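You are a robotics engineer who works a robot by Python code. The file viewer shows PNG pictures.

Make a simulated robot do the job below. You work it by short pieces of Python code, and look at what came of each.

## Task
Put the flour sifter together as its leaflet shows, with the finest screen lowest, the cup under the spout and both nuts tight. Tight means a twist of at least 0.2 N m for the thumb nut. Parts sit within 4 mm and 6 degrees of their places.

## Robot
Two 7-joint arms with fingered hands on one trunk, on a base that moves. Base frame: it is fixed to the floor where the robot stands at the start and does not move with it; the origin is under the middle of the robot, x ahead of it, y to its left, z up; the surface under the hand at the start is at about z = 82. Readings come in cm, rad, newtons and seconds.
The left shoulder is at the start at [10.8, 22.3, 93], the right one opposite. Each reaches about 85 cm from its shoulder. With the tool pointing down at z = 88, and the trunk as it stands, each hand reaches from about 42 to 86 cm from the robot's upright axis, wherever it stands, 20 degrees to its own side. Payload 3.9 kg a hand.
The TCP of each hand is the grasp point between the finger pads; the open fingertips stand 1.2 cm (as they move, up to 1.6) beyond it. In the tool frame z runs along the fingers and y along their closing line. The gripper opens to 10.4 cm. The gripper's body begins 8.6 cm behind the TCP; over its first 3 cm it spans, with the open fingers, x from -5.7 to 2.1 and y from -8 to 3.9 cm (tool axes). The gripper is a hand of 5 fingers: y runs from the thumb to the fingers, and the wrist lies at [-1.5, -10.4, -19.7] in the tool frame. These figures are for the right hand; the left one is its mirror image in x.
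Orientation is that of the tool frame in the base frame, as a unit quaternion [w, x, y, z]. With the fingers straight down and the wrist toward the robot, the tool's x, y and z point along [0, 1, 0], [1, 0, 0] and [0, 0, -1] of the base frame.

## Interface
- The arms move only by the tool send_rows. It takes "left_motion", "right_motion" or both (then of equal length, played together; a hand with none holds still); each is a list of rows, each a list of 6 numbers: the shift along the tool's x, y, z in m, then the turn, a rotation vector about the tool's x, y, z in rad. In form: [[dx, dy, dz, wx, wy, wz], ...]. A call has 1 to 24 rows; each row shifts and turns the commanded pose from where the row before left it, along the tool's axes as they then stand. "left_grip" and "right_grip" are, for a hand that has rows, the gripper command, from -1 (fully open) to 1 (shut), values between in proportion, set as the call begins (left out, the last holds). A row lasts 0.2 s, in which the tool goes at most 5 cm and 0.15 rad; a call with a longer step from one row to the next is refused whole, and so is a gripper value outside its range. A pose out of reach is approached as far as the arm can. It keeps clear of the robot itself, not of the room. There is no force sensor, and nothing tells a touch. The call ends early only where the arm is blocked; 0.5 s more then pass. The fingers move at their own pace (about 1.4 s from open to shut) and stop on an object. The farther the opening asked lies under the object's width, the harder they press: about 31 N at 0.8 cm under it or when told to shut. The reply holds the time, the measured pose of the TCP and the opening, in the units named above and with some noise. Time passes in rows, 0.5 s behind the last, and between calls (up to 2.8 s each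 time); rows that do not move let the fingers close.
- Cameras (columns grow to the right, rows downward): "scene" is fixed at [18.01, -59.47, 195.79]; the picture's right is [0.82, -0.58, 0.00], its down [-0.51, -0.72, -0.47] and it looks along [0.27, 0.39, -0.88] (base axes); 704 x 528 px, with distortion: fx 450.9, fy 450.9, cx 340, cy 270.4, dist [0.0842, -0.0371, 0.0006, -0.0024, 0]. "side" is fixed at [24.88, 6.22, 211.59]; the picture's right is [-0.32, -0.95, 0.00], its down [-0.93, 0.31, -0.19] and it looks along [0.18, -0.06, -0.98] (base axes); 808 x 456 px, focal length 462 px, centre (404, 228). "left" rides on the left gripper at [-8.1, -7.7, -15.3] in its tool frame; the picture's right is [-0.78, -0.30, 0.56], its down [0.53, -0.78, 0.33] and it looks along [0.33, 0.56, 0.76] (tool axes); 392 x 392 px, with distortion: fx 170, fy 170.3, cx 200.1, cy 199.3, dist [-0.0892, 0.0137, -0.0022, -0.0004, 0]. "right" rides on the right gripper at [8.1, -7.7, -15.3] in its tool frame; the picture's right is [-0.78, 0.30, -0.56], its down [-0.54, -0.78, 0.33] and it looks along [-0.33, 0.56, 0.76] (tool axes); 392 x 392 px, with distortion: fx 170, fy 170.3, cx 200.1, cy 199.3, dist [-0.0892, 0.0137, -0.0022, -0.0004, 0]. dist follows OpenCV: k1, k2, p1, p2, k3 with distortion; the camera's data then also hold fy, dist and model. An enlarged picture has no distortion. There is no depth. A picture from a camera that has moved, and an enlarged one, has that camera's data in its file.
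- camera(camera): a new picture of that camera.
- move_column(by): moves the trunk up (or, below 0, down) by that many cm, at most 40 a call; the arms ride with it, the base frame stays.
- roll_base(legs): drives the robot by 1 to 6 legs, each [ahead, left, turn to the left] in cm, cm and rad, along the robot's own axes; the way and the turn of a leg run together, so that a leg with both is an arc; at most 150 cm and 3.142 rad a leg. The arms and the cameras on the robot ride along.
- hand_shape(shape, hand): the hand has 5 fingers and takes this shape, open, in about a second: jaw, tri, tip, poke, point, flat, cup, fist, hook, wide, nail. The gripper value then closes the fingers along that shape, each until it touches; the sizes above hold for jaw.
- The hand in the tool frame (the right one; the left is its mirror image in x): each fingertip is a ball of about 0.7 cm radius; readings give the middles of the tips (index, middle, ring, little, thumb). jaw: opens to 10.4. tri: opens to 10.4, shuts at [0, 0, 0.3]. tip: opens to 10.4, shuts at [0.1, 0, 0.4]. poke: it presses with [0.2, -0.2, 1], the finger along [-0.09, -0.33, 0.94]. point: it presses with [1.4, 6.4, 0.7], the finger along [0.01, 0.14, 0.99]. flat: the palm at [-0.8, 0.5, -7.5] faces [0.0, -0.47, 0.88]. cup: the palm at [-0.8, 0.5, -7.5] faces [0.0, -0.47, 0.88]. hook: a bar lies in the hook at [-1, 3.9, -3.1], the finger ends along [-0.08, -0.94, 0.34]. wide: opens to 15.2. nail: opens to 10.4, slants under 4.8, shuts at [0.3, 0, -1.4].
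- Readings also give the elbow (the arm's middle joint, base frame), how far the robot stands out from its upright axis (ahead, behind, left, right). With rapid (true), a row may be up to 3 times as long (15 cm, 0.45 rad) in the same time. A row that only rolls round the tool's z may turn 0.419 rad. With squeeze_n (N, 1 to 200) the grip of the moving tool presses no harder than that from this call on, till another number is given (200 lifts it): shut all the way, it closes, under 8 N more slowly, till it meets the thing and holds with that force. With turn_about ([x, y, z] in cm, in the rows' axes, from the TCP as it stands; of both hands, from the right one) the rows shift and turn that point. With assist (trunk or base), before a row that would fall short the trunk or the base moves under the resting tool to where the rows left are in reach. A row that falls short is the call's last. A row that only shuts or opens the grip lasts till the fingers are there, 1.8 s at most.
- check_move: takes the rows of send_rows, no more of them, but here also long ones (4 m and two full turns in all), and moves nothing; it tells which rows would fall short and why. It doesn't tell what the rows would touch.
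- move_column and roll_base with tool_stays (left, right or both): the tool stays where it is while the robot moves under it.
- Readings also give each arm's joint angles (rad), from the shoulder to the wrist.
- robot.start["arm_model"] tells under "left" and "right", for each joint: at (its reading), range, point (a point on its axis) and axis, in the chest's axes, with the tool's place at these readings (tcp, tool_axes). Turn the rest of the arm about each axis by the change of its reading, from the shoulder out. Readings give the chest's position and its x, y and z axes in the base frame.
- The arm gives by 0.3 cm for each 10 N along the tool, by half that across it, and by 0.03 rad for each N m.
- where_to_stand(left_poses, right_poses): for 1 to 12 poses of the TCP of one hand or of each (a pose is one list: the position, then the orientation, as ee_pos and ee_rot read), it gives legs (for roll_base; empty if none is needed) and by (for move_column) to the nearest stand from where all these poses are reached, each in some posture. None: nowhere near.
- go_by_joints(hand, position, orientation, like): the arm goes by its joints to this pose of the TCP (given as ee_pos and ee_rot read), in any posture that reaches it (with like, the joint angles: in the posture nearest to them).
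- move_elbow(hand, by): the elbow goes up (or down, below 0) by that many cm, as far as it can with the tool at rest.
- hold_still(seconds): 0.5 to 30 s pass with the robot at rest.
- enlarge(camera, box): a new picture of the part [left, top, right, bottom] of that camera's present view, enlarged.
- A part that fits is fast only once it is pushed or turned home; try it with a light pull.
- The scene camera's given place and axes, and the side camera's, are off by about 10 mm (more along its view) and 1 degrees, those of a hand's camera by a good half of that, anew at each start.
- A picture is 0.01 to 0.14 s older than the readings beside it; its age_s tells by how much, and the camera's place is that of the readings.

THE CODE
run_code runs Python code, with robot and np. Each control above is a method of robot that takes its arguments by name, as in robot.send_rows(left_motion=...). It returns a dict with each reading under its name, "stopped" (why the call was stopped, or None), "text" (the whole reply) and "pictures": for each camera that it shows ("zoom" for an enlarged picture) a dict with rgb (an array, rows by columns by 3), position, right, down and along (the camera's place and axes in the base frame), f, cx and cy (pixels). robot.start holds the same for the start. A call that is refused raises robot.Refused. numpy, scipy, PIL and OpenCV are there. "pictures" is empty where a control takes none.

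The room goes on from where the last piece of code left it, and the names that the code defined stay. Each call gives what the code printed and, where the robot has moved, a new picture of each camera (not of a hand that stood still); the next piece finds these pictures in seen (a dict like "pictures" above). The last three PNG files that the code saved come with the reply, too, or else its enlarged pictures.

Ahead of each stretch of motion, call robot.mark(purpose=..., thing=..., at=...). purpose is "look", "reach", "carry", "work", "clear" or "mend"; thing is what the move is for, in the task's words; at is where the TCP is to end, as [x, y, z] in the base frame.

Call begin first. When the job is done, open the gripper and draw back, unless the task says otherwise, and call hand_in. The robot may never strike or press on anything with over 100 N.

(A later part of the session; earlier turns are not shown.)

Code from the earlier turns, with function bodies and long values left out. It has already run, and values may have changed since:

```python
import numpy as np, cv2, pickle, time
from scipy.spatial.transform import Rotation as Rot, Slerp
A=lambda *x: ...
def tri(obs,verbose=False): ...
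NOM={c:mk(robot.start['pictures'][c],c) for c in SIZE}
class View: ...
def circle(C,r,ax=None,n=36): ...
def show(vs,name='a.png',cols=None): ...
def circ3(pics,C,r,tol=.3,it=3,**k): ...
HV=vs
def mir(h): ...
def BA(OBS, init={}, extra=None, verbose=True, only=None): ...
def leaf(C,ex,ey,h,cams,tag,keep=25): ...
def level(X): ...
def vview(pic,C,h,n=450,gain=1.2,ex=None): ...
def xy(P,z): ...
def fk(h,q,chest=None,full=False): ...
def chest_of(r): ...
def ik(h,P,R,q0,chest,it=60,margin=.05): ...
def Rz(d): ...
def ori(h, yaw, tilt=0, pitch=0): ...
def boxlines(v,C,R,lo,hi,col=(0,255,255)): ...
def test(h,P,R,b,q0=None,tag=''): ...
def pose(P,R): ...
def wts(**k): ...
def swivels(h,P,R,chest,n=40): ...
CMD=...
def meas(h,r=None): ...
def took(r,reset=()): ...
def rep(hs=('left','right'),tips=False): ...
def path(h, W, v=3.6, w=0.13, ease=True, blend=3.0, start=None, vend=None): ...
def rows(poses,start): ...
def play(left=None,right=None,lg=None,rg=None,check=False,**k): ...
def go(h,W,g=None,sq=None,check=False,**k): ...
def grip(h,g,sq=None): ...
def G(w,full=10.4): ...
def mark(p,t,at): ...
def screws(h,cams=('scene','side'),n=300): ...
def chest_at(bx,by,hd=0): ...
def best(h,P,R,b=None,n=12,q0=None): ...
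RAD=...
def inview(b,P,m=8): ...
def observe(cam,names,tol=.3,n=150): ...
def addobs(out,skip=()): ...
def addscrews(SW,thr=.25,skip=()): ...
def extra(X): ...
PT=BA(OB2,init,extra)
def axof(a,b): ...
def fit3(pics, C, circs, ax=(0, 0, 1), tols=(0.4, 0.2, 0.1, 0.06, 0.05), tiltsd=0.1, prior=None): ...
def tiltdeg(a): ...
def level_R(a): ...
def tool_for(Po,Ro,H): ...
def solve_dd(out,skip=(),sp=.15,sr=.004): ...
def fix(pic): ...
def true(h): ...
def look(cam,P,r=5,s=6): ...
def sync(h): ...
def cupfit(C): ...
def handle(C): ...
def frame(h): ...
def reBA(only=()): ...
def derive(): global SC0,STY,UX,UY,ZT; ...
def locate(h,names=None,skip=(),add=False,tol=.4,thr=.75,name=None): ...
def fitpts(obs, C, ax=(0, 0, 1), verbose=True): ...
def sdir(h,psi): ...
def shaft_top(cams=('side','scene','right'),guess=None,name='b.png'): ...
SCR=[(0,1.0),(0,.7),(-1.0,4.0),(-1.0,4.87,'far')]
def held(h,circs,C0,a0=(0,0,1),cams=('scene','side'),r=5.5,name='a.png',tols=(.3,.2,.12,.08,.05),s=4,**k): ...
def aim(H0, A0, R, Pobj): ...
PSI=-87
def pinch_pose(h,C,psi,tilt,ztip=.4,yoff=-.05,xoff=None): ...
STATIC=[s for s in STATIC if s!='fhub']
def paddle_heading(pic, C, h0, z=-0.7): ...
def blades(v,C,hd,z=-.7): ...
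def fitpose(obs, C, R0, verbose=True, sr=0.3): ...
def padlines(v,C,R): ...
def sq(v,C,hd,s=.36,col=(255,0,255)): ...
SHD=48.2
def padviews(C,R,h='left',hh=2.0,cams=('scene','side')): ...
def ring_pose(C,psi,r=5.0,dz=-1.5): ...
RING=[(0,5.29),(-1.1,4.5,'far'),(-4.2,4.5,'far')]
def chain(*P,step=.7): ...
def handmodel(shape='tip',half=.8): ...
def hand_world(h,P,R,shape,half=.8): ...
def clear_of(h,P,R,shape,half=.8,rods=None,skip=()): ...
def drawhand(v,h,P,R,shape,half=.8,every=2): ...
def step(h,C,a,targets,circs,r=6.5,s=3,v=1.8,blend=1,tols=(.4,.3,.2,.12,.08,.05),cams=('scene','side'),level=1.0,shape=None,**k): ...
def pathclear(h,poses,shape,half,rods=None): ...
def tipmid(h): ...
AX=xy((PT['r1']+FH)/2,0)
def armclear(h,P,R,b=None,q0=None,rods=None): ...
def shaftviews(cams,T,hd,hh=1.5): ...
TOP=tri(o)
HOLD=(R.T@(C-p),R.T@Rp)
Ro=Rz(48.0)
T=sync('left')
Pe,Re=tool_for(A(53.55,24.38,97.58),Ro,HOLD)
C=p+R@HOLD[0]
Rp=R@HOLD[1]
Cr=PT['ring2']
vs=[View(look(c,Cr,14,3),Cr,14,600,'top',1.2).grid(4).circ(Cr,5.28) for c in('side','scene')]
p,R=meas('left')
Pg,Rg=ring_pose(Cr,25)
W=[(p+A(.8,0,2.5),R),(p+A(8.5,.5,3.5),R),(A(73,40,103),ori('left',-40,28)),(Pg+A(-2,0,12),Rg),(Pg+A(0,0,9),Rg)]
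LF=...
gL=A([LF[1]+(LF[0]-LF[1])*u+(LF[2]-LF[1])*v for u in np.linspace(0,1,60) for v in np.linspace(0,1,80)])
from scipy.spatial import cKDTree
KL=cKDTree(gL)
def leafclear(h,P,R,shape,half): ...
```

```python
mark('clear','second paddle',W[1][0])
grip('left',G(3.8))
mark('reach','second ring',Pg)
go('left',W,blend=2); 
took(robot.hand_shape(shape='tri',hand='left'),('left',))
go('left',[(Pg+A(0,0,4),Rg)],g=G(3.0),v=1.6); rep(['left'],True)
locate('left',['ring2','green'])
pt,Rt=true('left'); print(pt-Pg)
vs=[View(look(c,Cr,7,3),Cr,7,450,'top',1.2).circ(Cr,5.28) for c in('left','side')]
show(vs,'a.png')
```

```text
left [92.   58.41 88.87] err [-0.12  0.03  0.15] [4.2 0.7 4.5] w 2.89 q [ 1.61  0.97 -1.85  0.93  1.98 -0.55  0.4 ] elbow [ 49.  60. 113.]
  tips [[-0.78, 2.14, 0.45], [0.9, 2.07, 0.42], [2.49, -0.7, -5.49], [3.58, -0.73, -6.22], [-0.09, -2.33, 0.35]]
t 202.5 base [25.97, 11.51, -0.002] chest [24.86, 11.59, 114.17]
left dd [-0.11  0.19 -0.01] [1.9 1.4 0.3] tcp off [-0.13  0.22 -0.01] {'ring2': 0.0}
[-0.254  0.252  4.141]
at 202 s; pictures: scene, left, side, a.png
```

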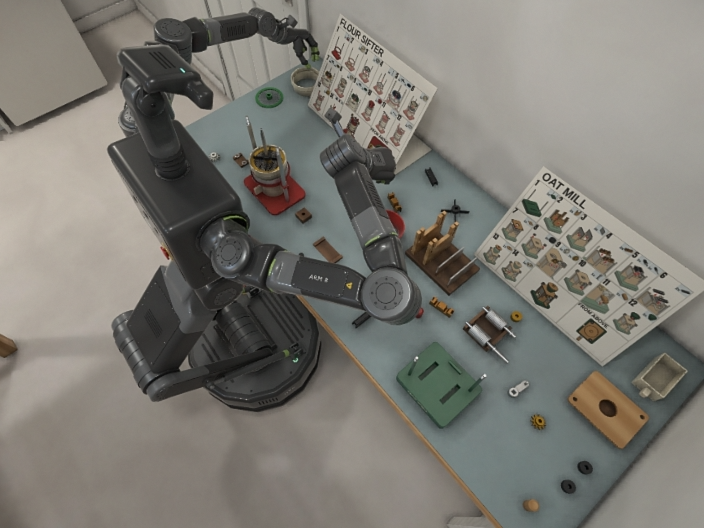

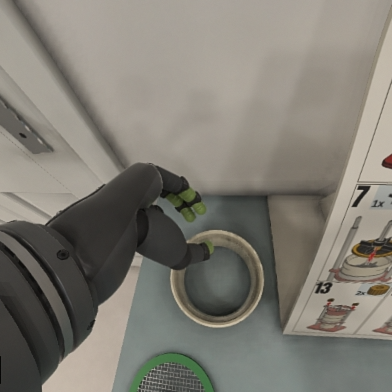

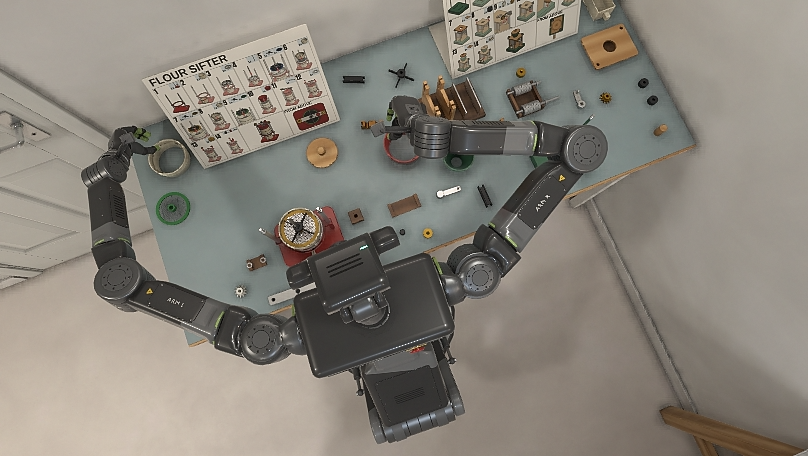

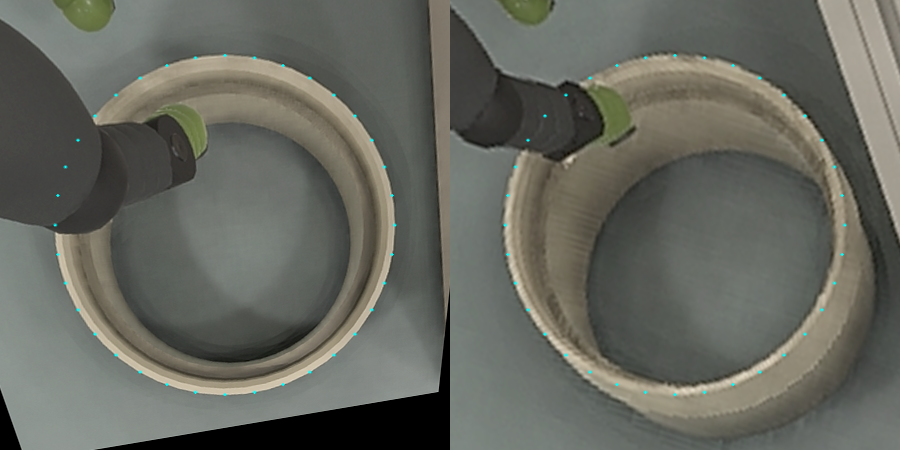

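```python
T=sync('left')
go('left',[T(Pg,Rg)],v=1.4)
grip('left',1,12); rep(['left'],True)
STATIC.remove('ring2')
p,R=meas('left'); CMD['left']=(p,R)
H0=Rg.T@(Cr-Pg); A0=Rg.T@A(0,0,1)
Rh=ori('left',-40,28); Ph=xy(AX,110.3)-Rh@H0
mark('carry','second ring',Ph+A(0,0,-10.8))
vs=[View(look(c,Cr,7,3),Cr,7,450,'top',1.2).circ(Cr,5.28) for c in('left','side')]
show(vs,'a.png')
W=[(p+A(-.5,.3,6),R),(A(80,54,104),ori('left',5,28)),(A(68,34,115),ori('left',-30,28)),(Ph+A(2,.5,6),Rh),(Ph+A(0,0,5),Rh)]
print(go('left',W,check=True),Ph)
for w in path('left',W,blend=3)[::2]:
    c=w[0]+w[1]@H0; X=np.vstack([circle(c+A(0,0,-z),5.3) for z in(0,2,4.2,6)]); print(np.round(c,1),leafclear('left',*w,'tri',1),KL.query(X)[0].min().round(1))
```

```text
left [92.23 58.06 84.7 ] err [-0.02 -0.1  -0.03] [-4.8  0.3 -4.5] w 0.16 q [ 1.48  0.92 -1.77  0.84  2.05 -0.51  0.28] elbow [ 50.  59. 110.]
  tips [[-0.89, 0.84, 0.44], [0.9, 0.49, 0.33], [2.51, -0.71, -5.99], [3.62, -0.63, -6.59], [0.04, -0.84, 0.23]]
t 205.9 base [25.97, 11.51, -0.002] chest [24.87, 11.58, 114.17]
every row is in reach
left fingertips at the last pose, as now bent (base frame): [[57.7, 20.1, 114.1], [58.5, 21.6, 113.3], [60.4, 25.7, 118.1], [61.2, 26.7, 118.2], [57.0, 21.8, 113.8]] [ 57.587  21.377 109.035]
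[87.7 55.8 87.2] (9.3, 'thumb') 2.7
[86.3 55.8 93. ] (8.5, 'thumb') 2.4
[81.5 54.7 98.2] (7.4, 'index') 4.1
[ 76.7  53.7 103.4] (10.8, 'index') 9.3
[ 72.9  50.3 107.2] (14.2, 'middle') 13.7
[ 69.6  45.6 110.3] (17.8, 'middle') 18.2
[ 66.5  40.9 113.3] (22.4, 'palm') 23.0
[ 63.4  36.1 116.1] (26.7, 'palm') 27.6
[ 59.6  30.6 116.3] (30.6, 'palm') 31.6
[ 55.8  25.4 116.2] (34.4, 'palm') 35.4
[ 53.6  24.4 115.3] (35.9, 'palm') 36.9
at 206 s; pictures: scene, left, side, a.png
```

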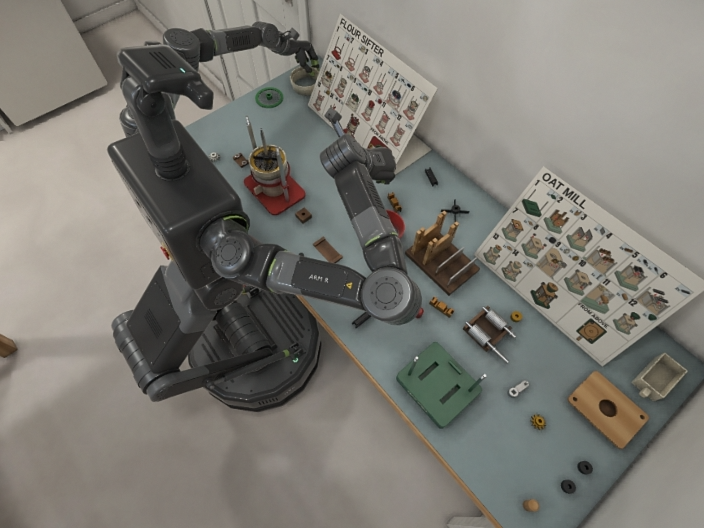

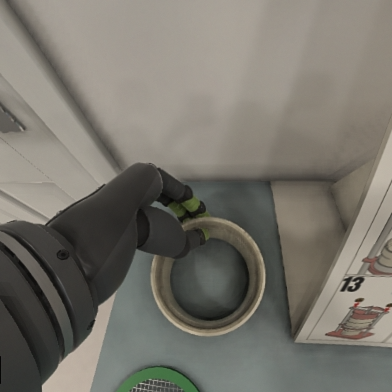

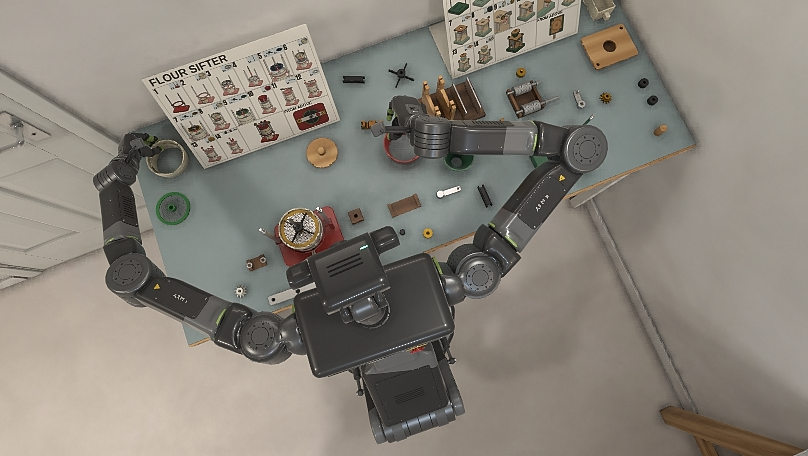

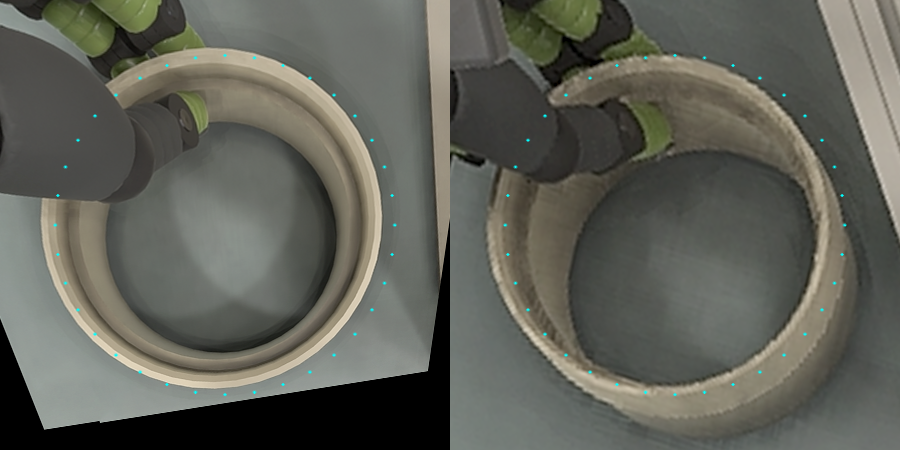

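```python
H0=Rg.T@(Cr+A(0,.55,0)-Pg); Ph=xy(AX,110.3)-Rh@H0
W=[(p+A(-.5,.3,6),R),(A(80,55,104),ori('left',5,28)),(A(68,34,115),ori('left',-30,28)),(Ph+A(2,.5,5.5),Rh),(Ph+A(0,0,4),Rh)]
go('left',W,v=3.2); rep(['left'],True)
STATIC.remove('yhub')
locate('left'); p,R=true('left')
a0=Rot.from_rotvec(R[:,1]*0+Rz(-40)@A(0,1,0)*np.radians(-11)).apply(A(0,0,1)); C0=p+R@H0+A(0,0,-1)
C,a=held('left',RING,C0,a0,r=7,s=3,tols=(.6,.4,.3,.2,.12,.08,.05),tiltsd=.3)
```

```text
left [ 57.3   21.12 113.02] err [ 0.21 -0.02 -0.02] [ 2.2 -1.4  3.9] w 0.12 q [ 2.18  1.1  -1.6   2.22  2.13 -1.    0.62] elbow [ 43.  62. 122.]
  tips [[-0.73, 0.68, 0.44], [0.83, 0.57, 0.28], [2.46, -0.4, -6.53], [3.69, -0.54, -7.07], [-0.03, -0.82, 0.35]]
t 211.8 base [25.97, 11.51, -0.002] chest [24.81, 11.48, 114.09]
left dd [0.08 0.04 0.06] [-2.2  0.3 -0.1] tcp off [ 0.07 -0.    0.07] {'green': 0.01, 'washL': 0.01, 'washR': 0.01, 'hopper': 0.0, 'nut1': 0.0, 'padC': 0.02}
held [ 53.826  24.616 113.85 ] [-3.79  4.15] [0.84, 0.72, 0.69, 0.87, 0.39, 0.27, 0.88, 0.4, 0.34] in tool [ 0.012 -4.962 -0.867]
at 212 s; pictures: scene, left, side, a.png
```

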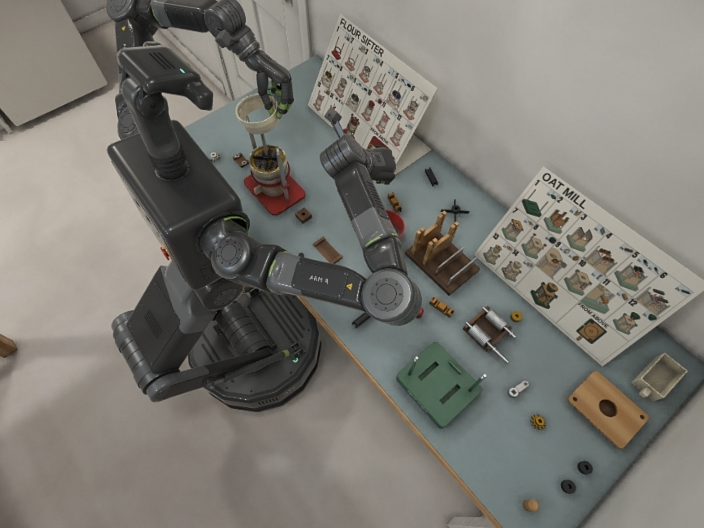

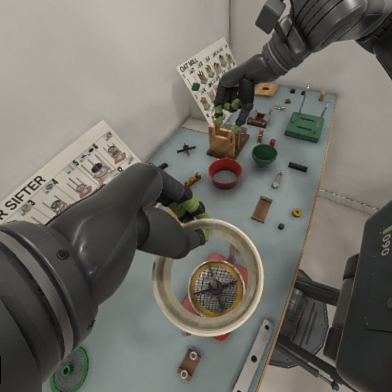

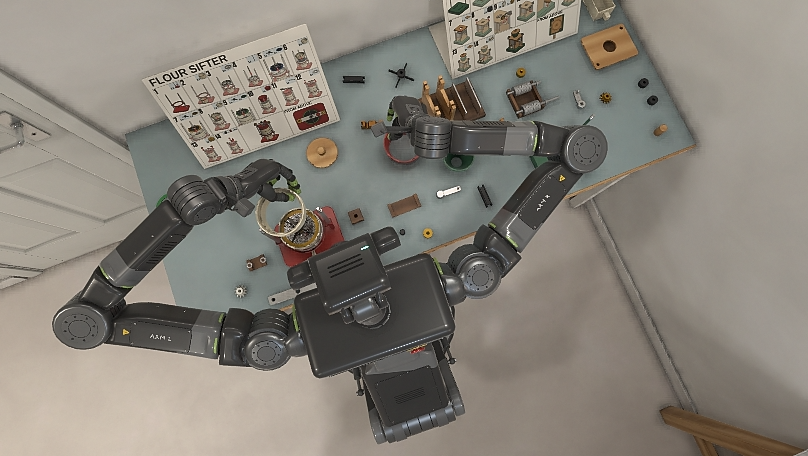

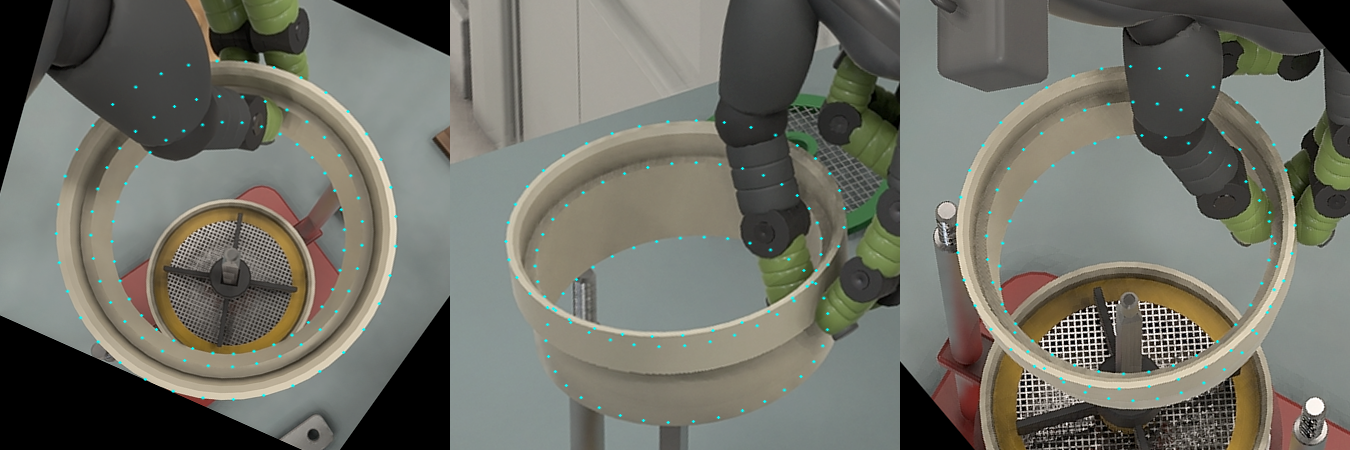

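```python
AX2=A(53.57,24.41,0)
p,R=true('left'); H0=R.T@(C-p); A0=R.T@a
for z in(110,107,104,101.7,99.4): print(z,clear_of('left',*aim(H0,A0,R,xy(AX2,z)),'tri',.8))
C,a=step('left',C,a,[xy(AX2,110.5),xy(AX2,101.75)],RING,shape='tri')
```

```text
110 {'shaft': (2.7, 'thumb'), 'postL': (8.2, 'thumb'), 'postR': (3.3, 'index')}
107 {'shaft': (1.3, 'thumb'), 'postL': (6.8, 'thumb'), 'postR': (2.5, 'index')}
104 {'shaft': (1.0, 'thumb'), 'postL': (5.2, 'thumb'), 'postR': (2.5, 'index')}
101.7 {'shaft': (1.0, 'thumb'), 'postL': (4.0, 'wrist'), 'postR': (2.5, 'index')}
99.4 {'shaft': (1.0, 'thumb'), 'postL': (2.6, 'wrist'), 'postR': (2.5, 'index')}
{'shaft': (1.0, 'thumb'), 'postL': (4.1, 'wrist'), 'postR': (2.5, 'index')}
left [ 56.89  21.08 100.37] err [-0.09  0.09 -0.07] [-2.7 -0.8  1.3] w 0.14 q [ 1.94  1.11 -1.78  2.34  1.79 -0.83  0.67] elbow [ 45.  62. 119.]
  tips [[-0.73, 0.68, 0.44], [0.83, 0.57, 0.28], [2.46, -0.4, -6.53], [3.69, -0.54, -7.07], [-0.06, -0.8, 0.27]]
t 214.0 base [25.97, 11.51, -0.002] chest [24.49, 11.48, 114.96]
left dd [0.13 0.22 0.04] [-7.6  2.5  0.8] tcp off [0.09 0.09 0.05] {'postR': 0.01, 'washL': 0.01, 'washR': 0.0, 'hopper': 0.0}
held [ 53.49   24.559 101.636] [-0.02  0.53] [0.83, 0.71, 0.79, 0.8, 0.3, 0.16, 0.76, 0.16, 0.23] in tool [-0.014 -4.945 -0.851]
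at 214 s; pictures: scene, left, side, a.png
```

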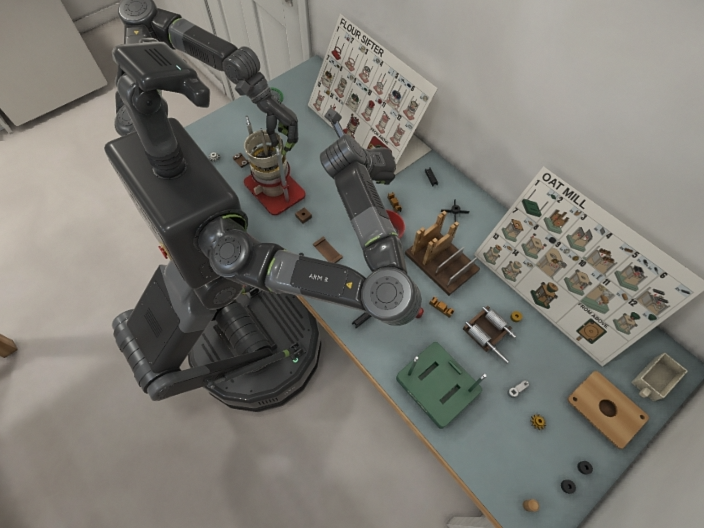

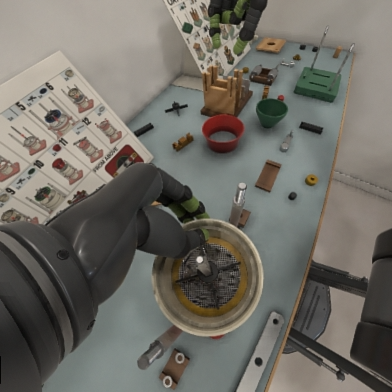

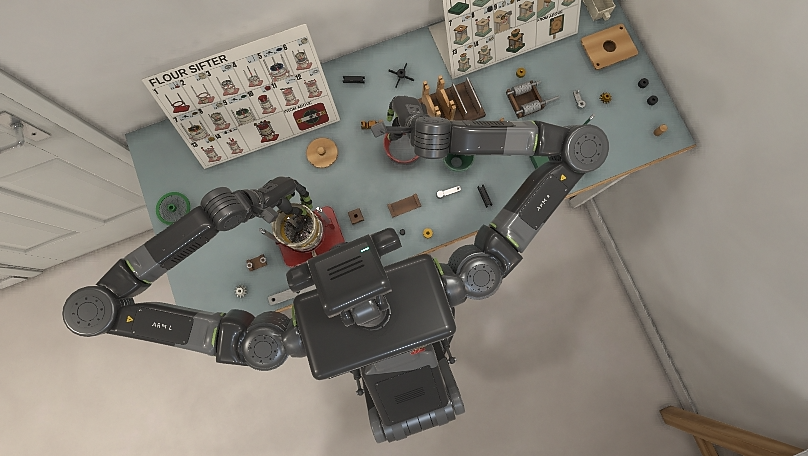

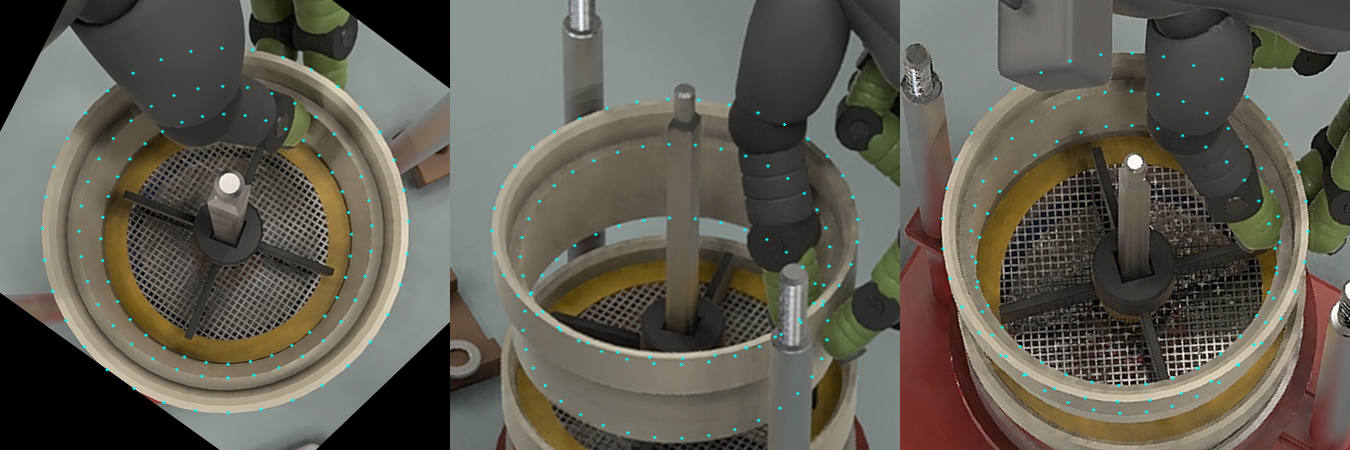

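```python
C,a=step('left',C,a,[xy(AX2,100.8),xy(AX2,99.4)],RING,v=.6,blend=.3)
```

```text
left [56.93 20.88 98.33] err [-0.04 -0.06  0.23] [-2.6  4.9 -0.2] w 0.14 q [ 1.9   1.09 -1.81  2.34  1.72 -0.79  0.68] elbow [ 45.  62. 119.]
  tips [[-0.73, 0.68, 0.44], [0.83, 0.57, 0.28], [2.46, -0.4, -6.53], [3.69, -0.54, -7.07], [-0.06, -0.8, 0.27]]
t 215.4 base [25.98, 11.51, -0.002] chest [24.48, 11.47, 114.97]
left dd [0.04 0.1  0.19] [-2.6  0.5 -1. ] tcp off [0.03 0.05 0.19] {'postR': 0.0, 'washR': 0.0, 'hopper': 0.0}
held [53.568 24.378 99.557] [ 0.15 -0.01] [0.83, 0.79, 0.74, 0.78, 0.36, 0.23, 0.73, 0.24, 0.36] in tool [ 0.183 -4.888 -0.7  ]
at 215 s; pictures: scene, left, side, a.png
```

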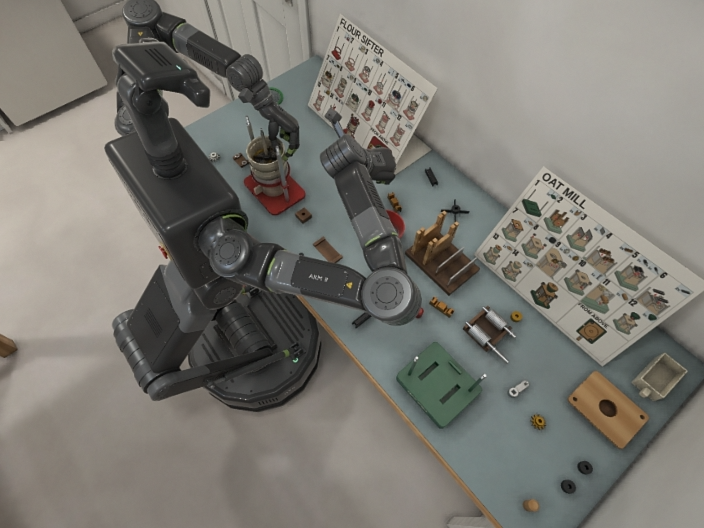

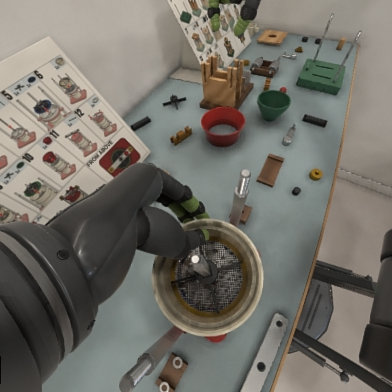

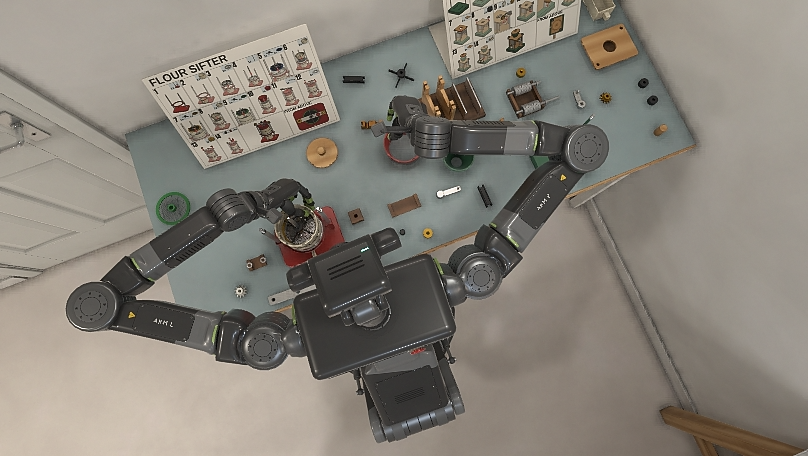

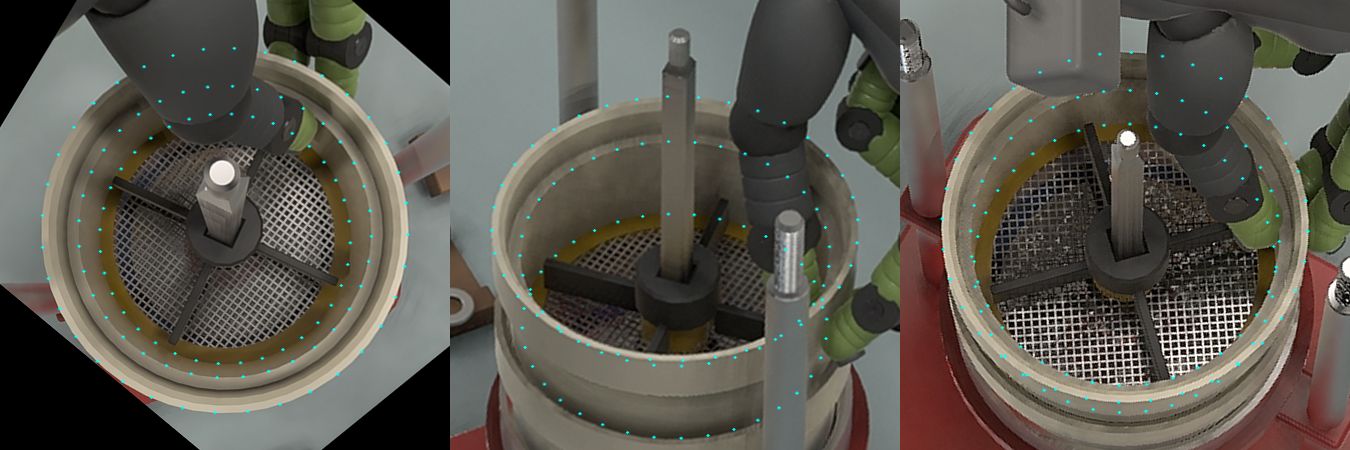

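```python
p,R=meas('left'); CMD['left']=(p,R)
Cg=PT['green']
Pg,Rg=pinch_pose('left',Cg+A(0,0,-.05),-20,28)
W=[(p+A(.2,-.1,3.8),R),(A(64,25,104.5),R),(A(71,42,101),ori('left',-30,28)),(Pg+A(0,-1,10),Rg),(Pg+A(0,0,6),Rg)]
print(go('left',W,check=True),Cg)
print(clear_of('left',p,R,'tri',2.0))
for w in path('left',W,blend=1.5)[:7]: print(np.round(w[0],1),clear_of('left',*w,'tri',2.0),armclear('left',*w)[-1])
print(best('left',Pg,Rg))
```

```text
every row is in reach
left fingertips at the last pose, as now bent (base frame): [[74.6, 58.6, 89.5], [75.0, 60.0, 88.8], [75.7, 64.7, 94.2], [75.9, 66.0, 94.0], [73.4, 59.8, 89.3]] [73.907 59.437 83.232]
{'shaft': (0.3, 'thumb'), 'postL': (2.7, 'wrist'), 'postR': (2.8, 'index')}
[57.  20.8 99.5] {'shaft': (0.4, 'thumb'), 'postL': (3.5, 'wrist'), 'postR': (2.8, 'index')} {'shaft': 14.7, 'postL': 12.0, 'postR': 20.4}
[ 57.4  20.9 102. ] {'shaft': (0.7, 'thumb'), 'postL': (5.0, 'thumb'), 'postR': (3.2, 'index')} {'shaft': 16.6, 'postL': 14.4, 'postR': 22.0}
[ 60.2  22.7 103.2] {'shaft': (3.4, 'thumb'), 'postL': (6.0, 'thumb'), 'postR': (6.5, 'thumb')} {'shaft': 19.3, 'postL': 16.9, 'postR': 24.6}
[ 63.1  24.5 104.2] {'shaft': (6.6, 'thumb'), 'postL': (7.5, 'thumb'), 'postR': (9.7, 'thumb')} {'shaft': 22.3, 'postL': 19.5, 'postR': 27.4}
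[ 65.   27.3 104. ] {'shaft': (9.1, 'thumb'), 'postL': (8.3, 'thumb'), 'postR': (13.0, 'index')} {'shaft': 24.6, 'postL': 21.1, 'postR': 30.0}
[ 66.3  30.6 103.3] {'shaft': (11.8, 'thumb'), 'postL': (9.6, 'thumb'), 'postR': (16.2, 'index')} {'shaft': 26.9, 'postL': 22.7, 'postR': 32.6}
[ 67.7  33.9 102.7] {'shaft': (14.9, 'thumb'), 'postL': (11.5, 'thumb'), 'postR': (19.5, 'index')} {'shaft': 29.4, 'postL': 24.6, 'postR': 35.4}
(0.31, array([ 1.32,  1.2 , -1.64,  0.95,  2.55, -1.05, -0.84]), array([ 41.,  64., 110.]))
at 215 s; pictures: scene, side
```

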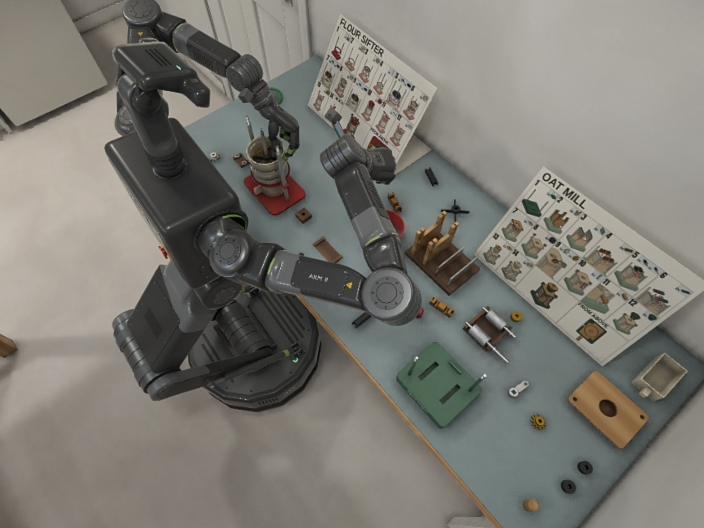

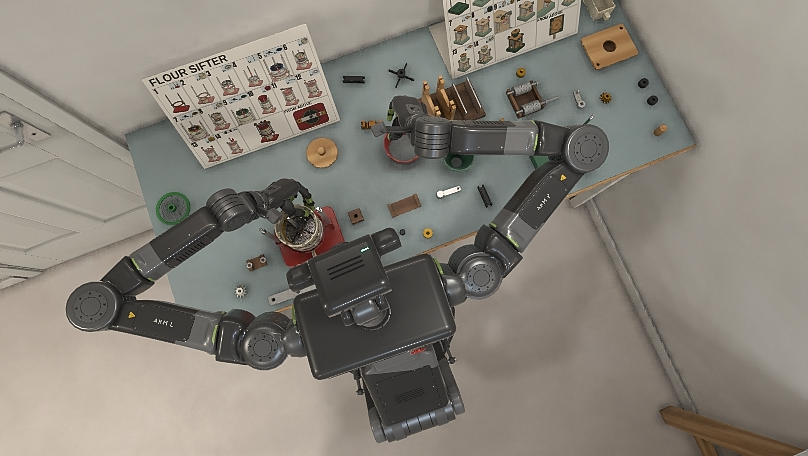

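```python
mark('clear','second ring',W[1][0])
grip('left',G(2.2))
mark('reach','green (coarse) screen',Pg)
go('left',W,blend=1.5)
took(robot.hand_shape(shape='tip',hand='left'),('left',))
go('left',[(Pg+A(0,0,2.5),Rg)],g=G(3.4),v=1.2); rep(['left'],True)
pcs=[look(c,xy(AX,99.4),6.5,6) for c in('scene','side')]
Cr2,ar2,q=fit3(pcs,xy(AX,99.45),RING[:2],tols=(.2,.12,.08,.05),tiltsd=.3); print('ring2',Cr2,tiltdeg(ar2),q)
C,a=held('left',SCR[:3],Cg,cams=('side','scene'))
locate('left',['green','greenR']); print(true('left')[0]-Pg)
```

```text
left [73.91 59.5  85.95] err [-0.14 -0.2  -0.03] [ 4.8  2.9 -0.5] w 3.35 q [ 1.44  1.27 -1.7   1.05  2.5  -1.06 -0.76] elbow [ 40.  65. 111.]
  tips [[-0.01, 2.43, 0.43], [0.94, -0.4, -4.66], [2.49, -0.79, -5.65], [3.67, -1.01, -6.15], [0.03, -2.53, 0.28]]
t 224.1 base [25.97, 11.51, -0.002] chest [24.67, 11.65, 114.21]
ring2 [53.557 24.355 99.379] [ 0.03 -0.06] [0.93, 0.48, 0.98, 0.51]
held [73.905 59.416 83.248] [1.25 1.59] [0.3, 0.46, 0.24, 0.99, 0.91, 0.66, 0.9, 0.78, 0.57] in tool [1.188 0.036 2.428]
left NOT LOCATED
[-0.145 -0.196  2.471]
at 224 s; pictures: scene, left, side, a.png
```

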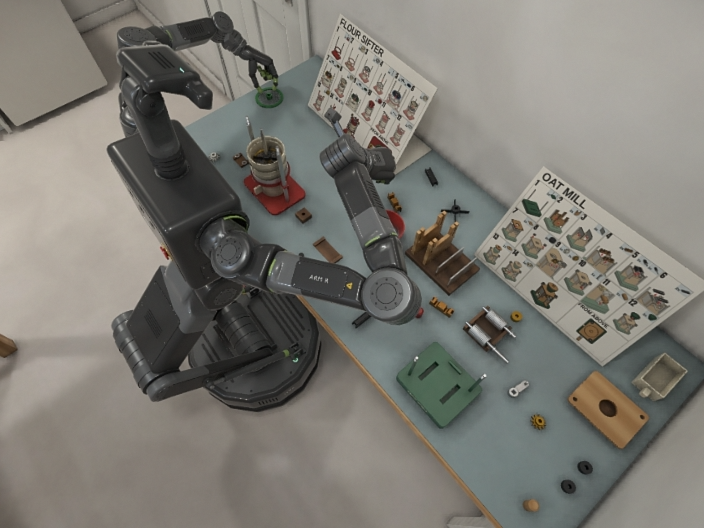

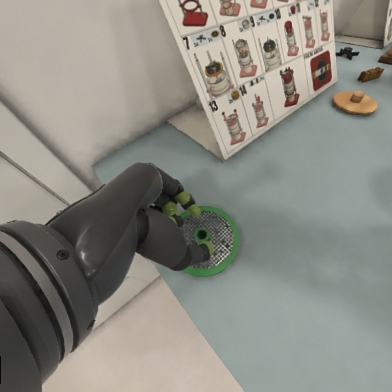

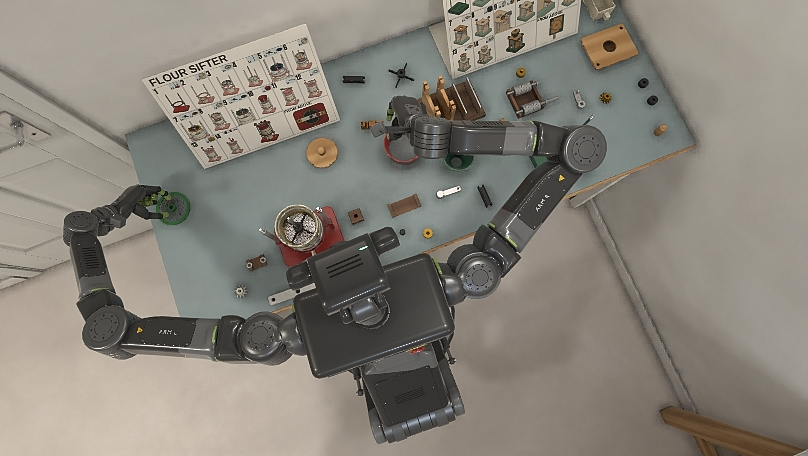

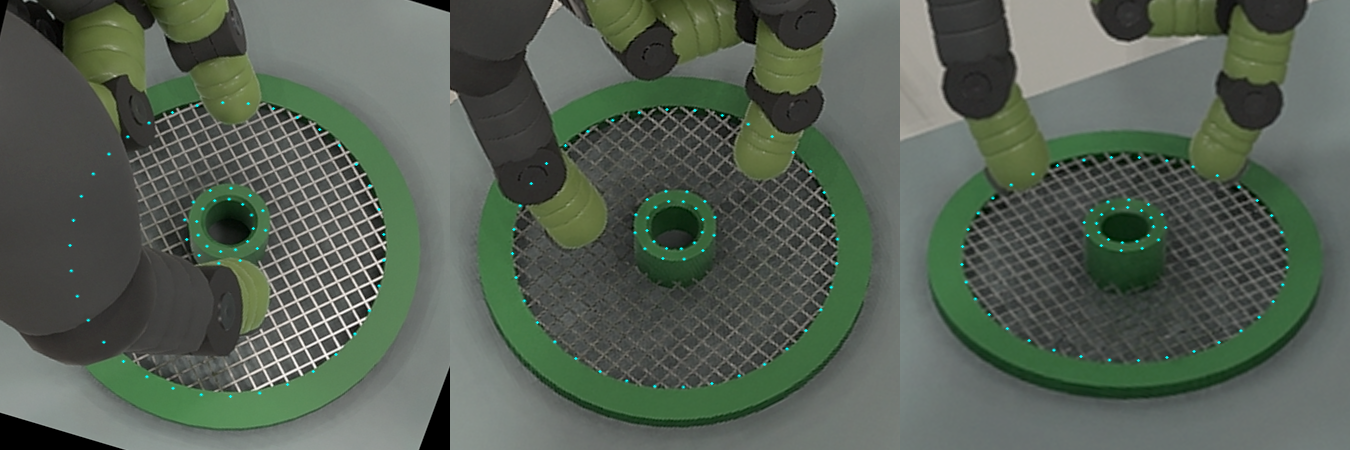

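```python
PT['r2']=Cr2.copy(); RAD['r2']=5.28; STATIC.remove('r1'); STATIC.append('r2')
o=HV[0].obs((229,221)); solve_dd({'green':(o[0],o[1],.03)})
Pg,Rg=pinch_pose('left',Cg+A(0,0,-.04),-20,28)
T=sync('left')
go('left',[T(Pg,Rg)],v=.9); rep(['left'],True)
grip('left',1,8); rep(['left'],True)
STATIC.remove('green')
C,a=held('left',SCR[:3],Cg,cams=('side','scene'))
```

```text
left dd [-0.04  0.11 -0.03] [1.4 0.7 0.4] tcp off [-0.05  0.14 -0.04] {'green': 0.0}
left [74.1  59.6  83.66] err [-0.    0.04  0.13] [-2.   0.1 -2. ] w 3.42 q [ 1.37  1.23 -1.68  1.    2.55 -1.04 -0.82] elbow [ 41.  64. 110.]
  tips [[-0.01, 2.43, 0.43], [0.94, -0.4, -4.66], [2.49, -0.79, -5.65], [3.67, -1.01, -6.15], [0.03, -2.53, 0.28]]
t 225.5 base [25.97, 11.51, -0.002] chest [24.65, 11.63, 114.22]
left [74.09 59.58 83.65] err [-0.01  0.02  0.12] [-2.   0.1 -2. ] w 1.67 q [ 1.37  1.23 -1.68  1.    2.55 -1.04 -0.82] elbow [ 41.  64. 110.]
  tips [[-0.12, 1.82, 0.36], [0.94, -0.4, -4.66], [2.49, -0.79, -5.65], [3.67, -1.01, -6.15], [-0.13, -1.39, 0.35]]
t 226.7 base [25.97, 11.51, -0.002] chest [24.63, 11.63, 114.21]
held [74.125 59.509 83.189] [0.11 4.73] [0.29, 0.33, 0.23, 0.5, 0.31, 0.3, 0.5, 0.34, 0.52] in tool [0.17  0.056 0.432]
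at 227 s; pictures: scene, left, side, a.png
```

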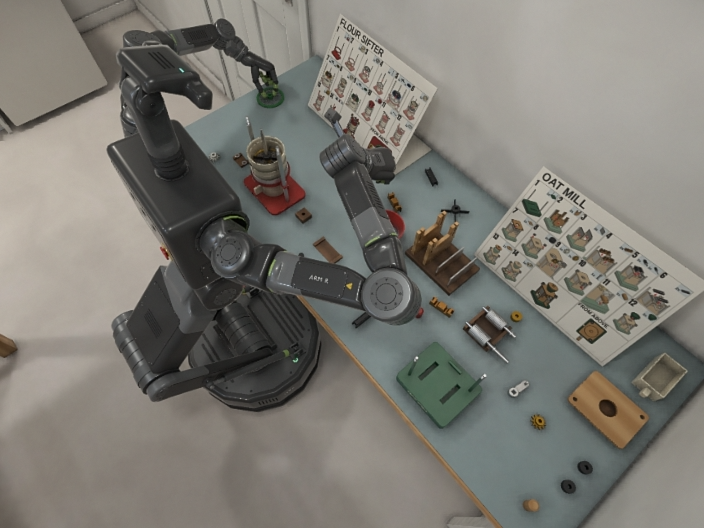

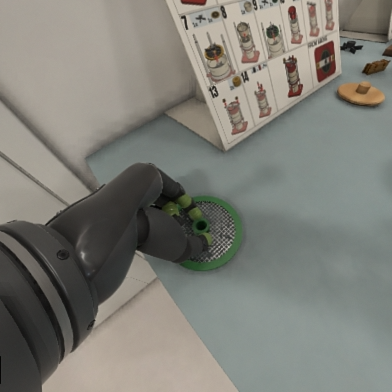

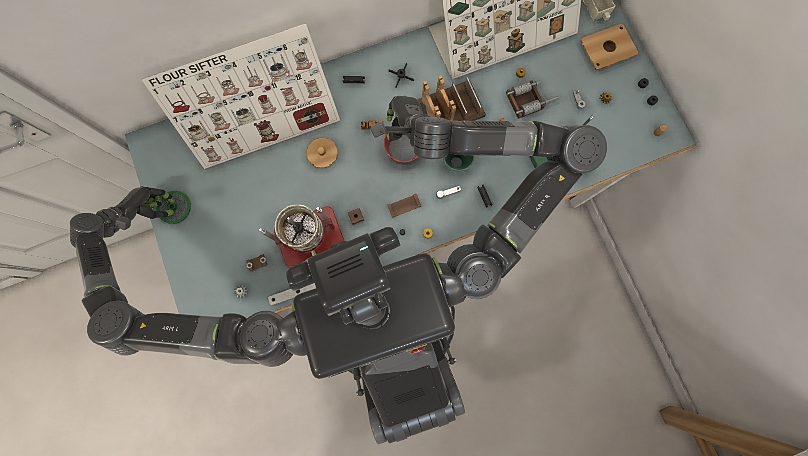

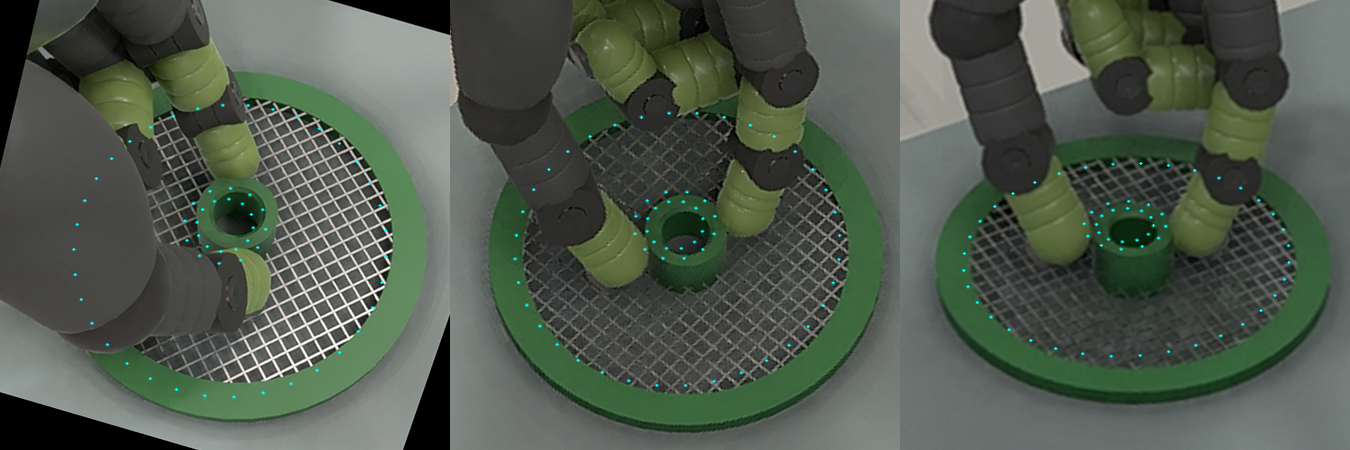

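```python
p,R=meas('left'); CMD['left']=(p,R)
H0=A(.05,.3,.42); Rh=ori('left',PSI,28); Ph=TOP+A(0,0,2.3)-Rh@H0
mark('carry','green (coarse) screen',Ph+A(0,0,-9.7))
W=[(p+A(0,0,5),R),(A(67,42,104),ori('left',-50,28)),(Ph+A(7,3,3),ori('left',-80,28)),(Ph+A(0,0,2.5),Rh),(Ph,Rh)]
print(go('left',W,check=True))
go('left',W,v=3.2,blend=2.2); rep(['left'],True)
locate('left'); p,R=true('left')
C,a=held('left',SCR,p+R@H0,tols=(.5,.3,.2,.12,.08,.05),tiltsd=.3)
```

```text
every row is in reach
left fingertips at the last pose, as now bent (base frame): [[53.6, 22.9, 109.5], [56.7, 25.3, 113.5], [58.5, 25.7, 113.5], [59.9, 26.0, 113.5], [53.4, 26.2, 109.6]]
left [ 53.73  24.83 109.82] err [-0.    0.16 -0.03] [-1.5  2.2 -0.5] w 1.49 q [ 1.93  1.   -1.52  2.01  2.52 -1.35 -0.32] elbow [ 47.  60. 120.]
  tips [[0.07, 1.78, 0.42], [0.73, -0.26, -5.5], [2.47, -0.64, -6.22], [3.76, -0.57, -6.66], [-0.06, -1.1, 0.25]]
t 231.6 base [25.97, 11.51, -0.002] chest [24.68, 11.5, 114.4]
left dd [-0.03 -0.13 -0.04] [-3.4  1.5  0.9] tcp off [-0.05 -0.19 -0.02] {'washL': 0.0, 'washR': 0.0, 'padC': 0.0}
held [ 53.649  24.567 109.352] [3.93 3.09] [0.36, 0.23, 0.2, 0.24, 0.32, 0.33, 0.51, 0.18, 0.43, 0.36, 0.31, 0.17] in tool [0.18  0.069 0.417]
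at 232 s; pictures: scene, left, side, a.png
```

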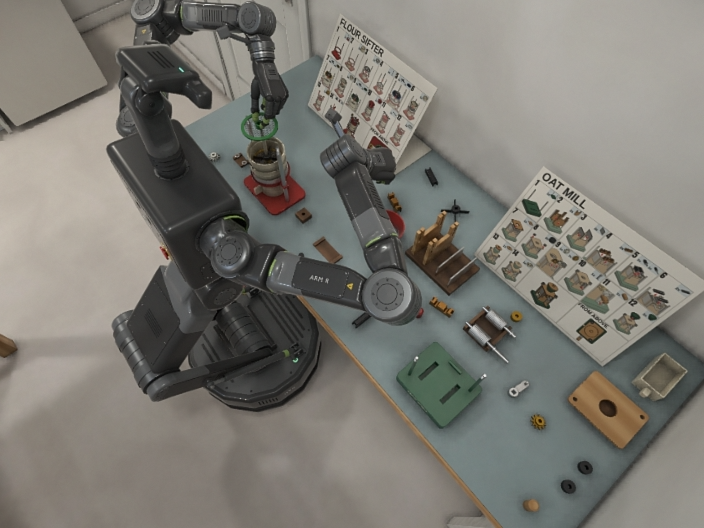

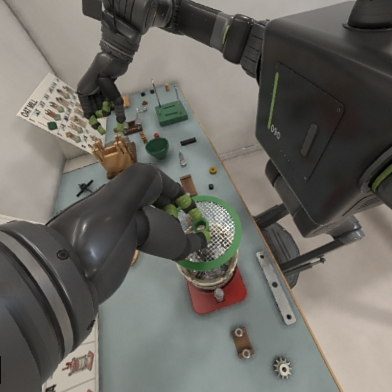

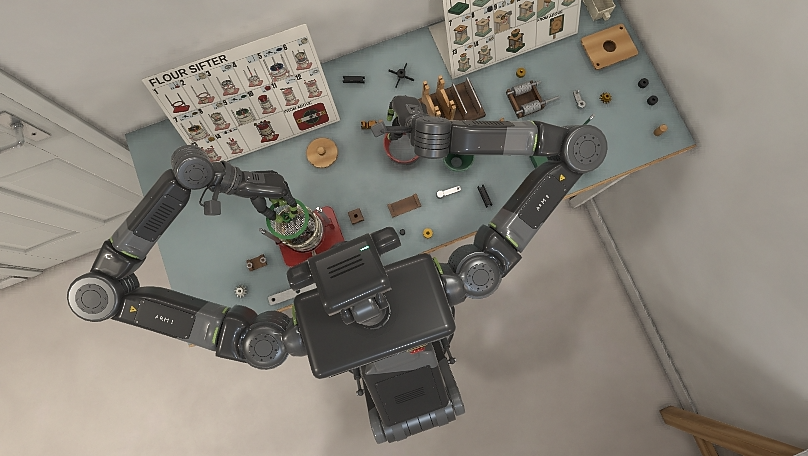

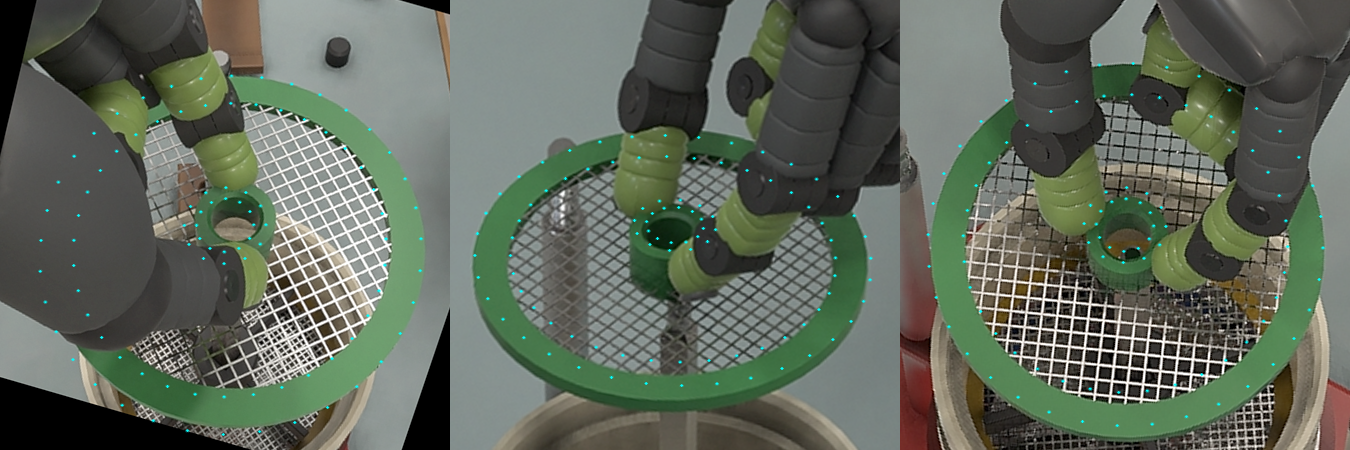

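```python
def chroma(p,w):
    q=dict(p); g=p['rgb'].astype(np.float32); g=(g@A(w).astype(np.float32))/(g.sum(2)/3+25)*220+100; q['rgb']=np.repeat(np.clip(g,0,255).astype(np.uint8)[...,None],3,2); return q
def heldc(h,circs,C0,a0,w,cams=('scene','side'),r=5.5,s=4,tols=(.3,.2,.12,.08,.05),name='a.png'):
    pcs=[look(c,C0,r,s if c in('left','right') else 6) for c in (h,)+tuple(cams)]
    C,a,q=fit3([chroma(x,w) for x in pcs],C0,circs,a0,tols=tols,tiltsd=.3); p,R=true(h)
    print('held',C,tiltdeg(a),q,'in tool',R.T@(C-p))
    vs=[View(x,C,r,450,'cam',1.2) for x in pcs]
    for v in vs:
        for cc in circs: v.circ(C+cc[0]*a,cc[1],ax=a,dots=12 if cc[1]<2 else 36)
    show(vs,name); globals()['HV']=vs
    return C,a
C0,a0=fitpts([(HV[0],[(238,218)],0,0),(HV[1],[(217,233)],0,0),(HV[2],[(228,238)],0,0),(HV[1],[(56,262),(383,262),(220,375)],-1,4.0),(HV[2],[(67,250),(389,250),(228,397)],-1,4.0),(HV[0],[(424,255),(245,75)],-1,4.87)],C,a)
GR=(-1,1,0)
SCG=[(-1.0,4.0,'near'),(-1.0,4.87,'far'),(0,1.0,'far')]
C,a=heldc('left',SCG,C0,a0,GR,tols=(.15,.1,.06))
hv=HV
v2=shaftviews(('side','scene','left'),TOP,SHD); show(v2,'b.png'); show(hv,'a.png')
```

```text
fit [ 53.42   24.388 109.368] [-0.4  1.3] res [ 0.09 -0.01 -0.05  0.03  0.04  0.05  0.02  0.    0.01 -0.05 -0.02 -0.19 -0.01 -0.01]
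held [ 53.431  24.365 109.382] [-0.17  0.48] [0.23, 0.38, 0.36, 0.5, 0.29, 0.34, 0.3, 0.31, 0.34] in tool [-0.034  0.259  0.499]
at 232 s; pictures: b.png, a.png
```

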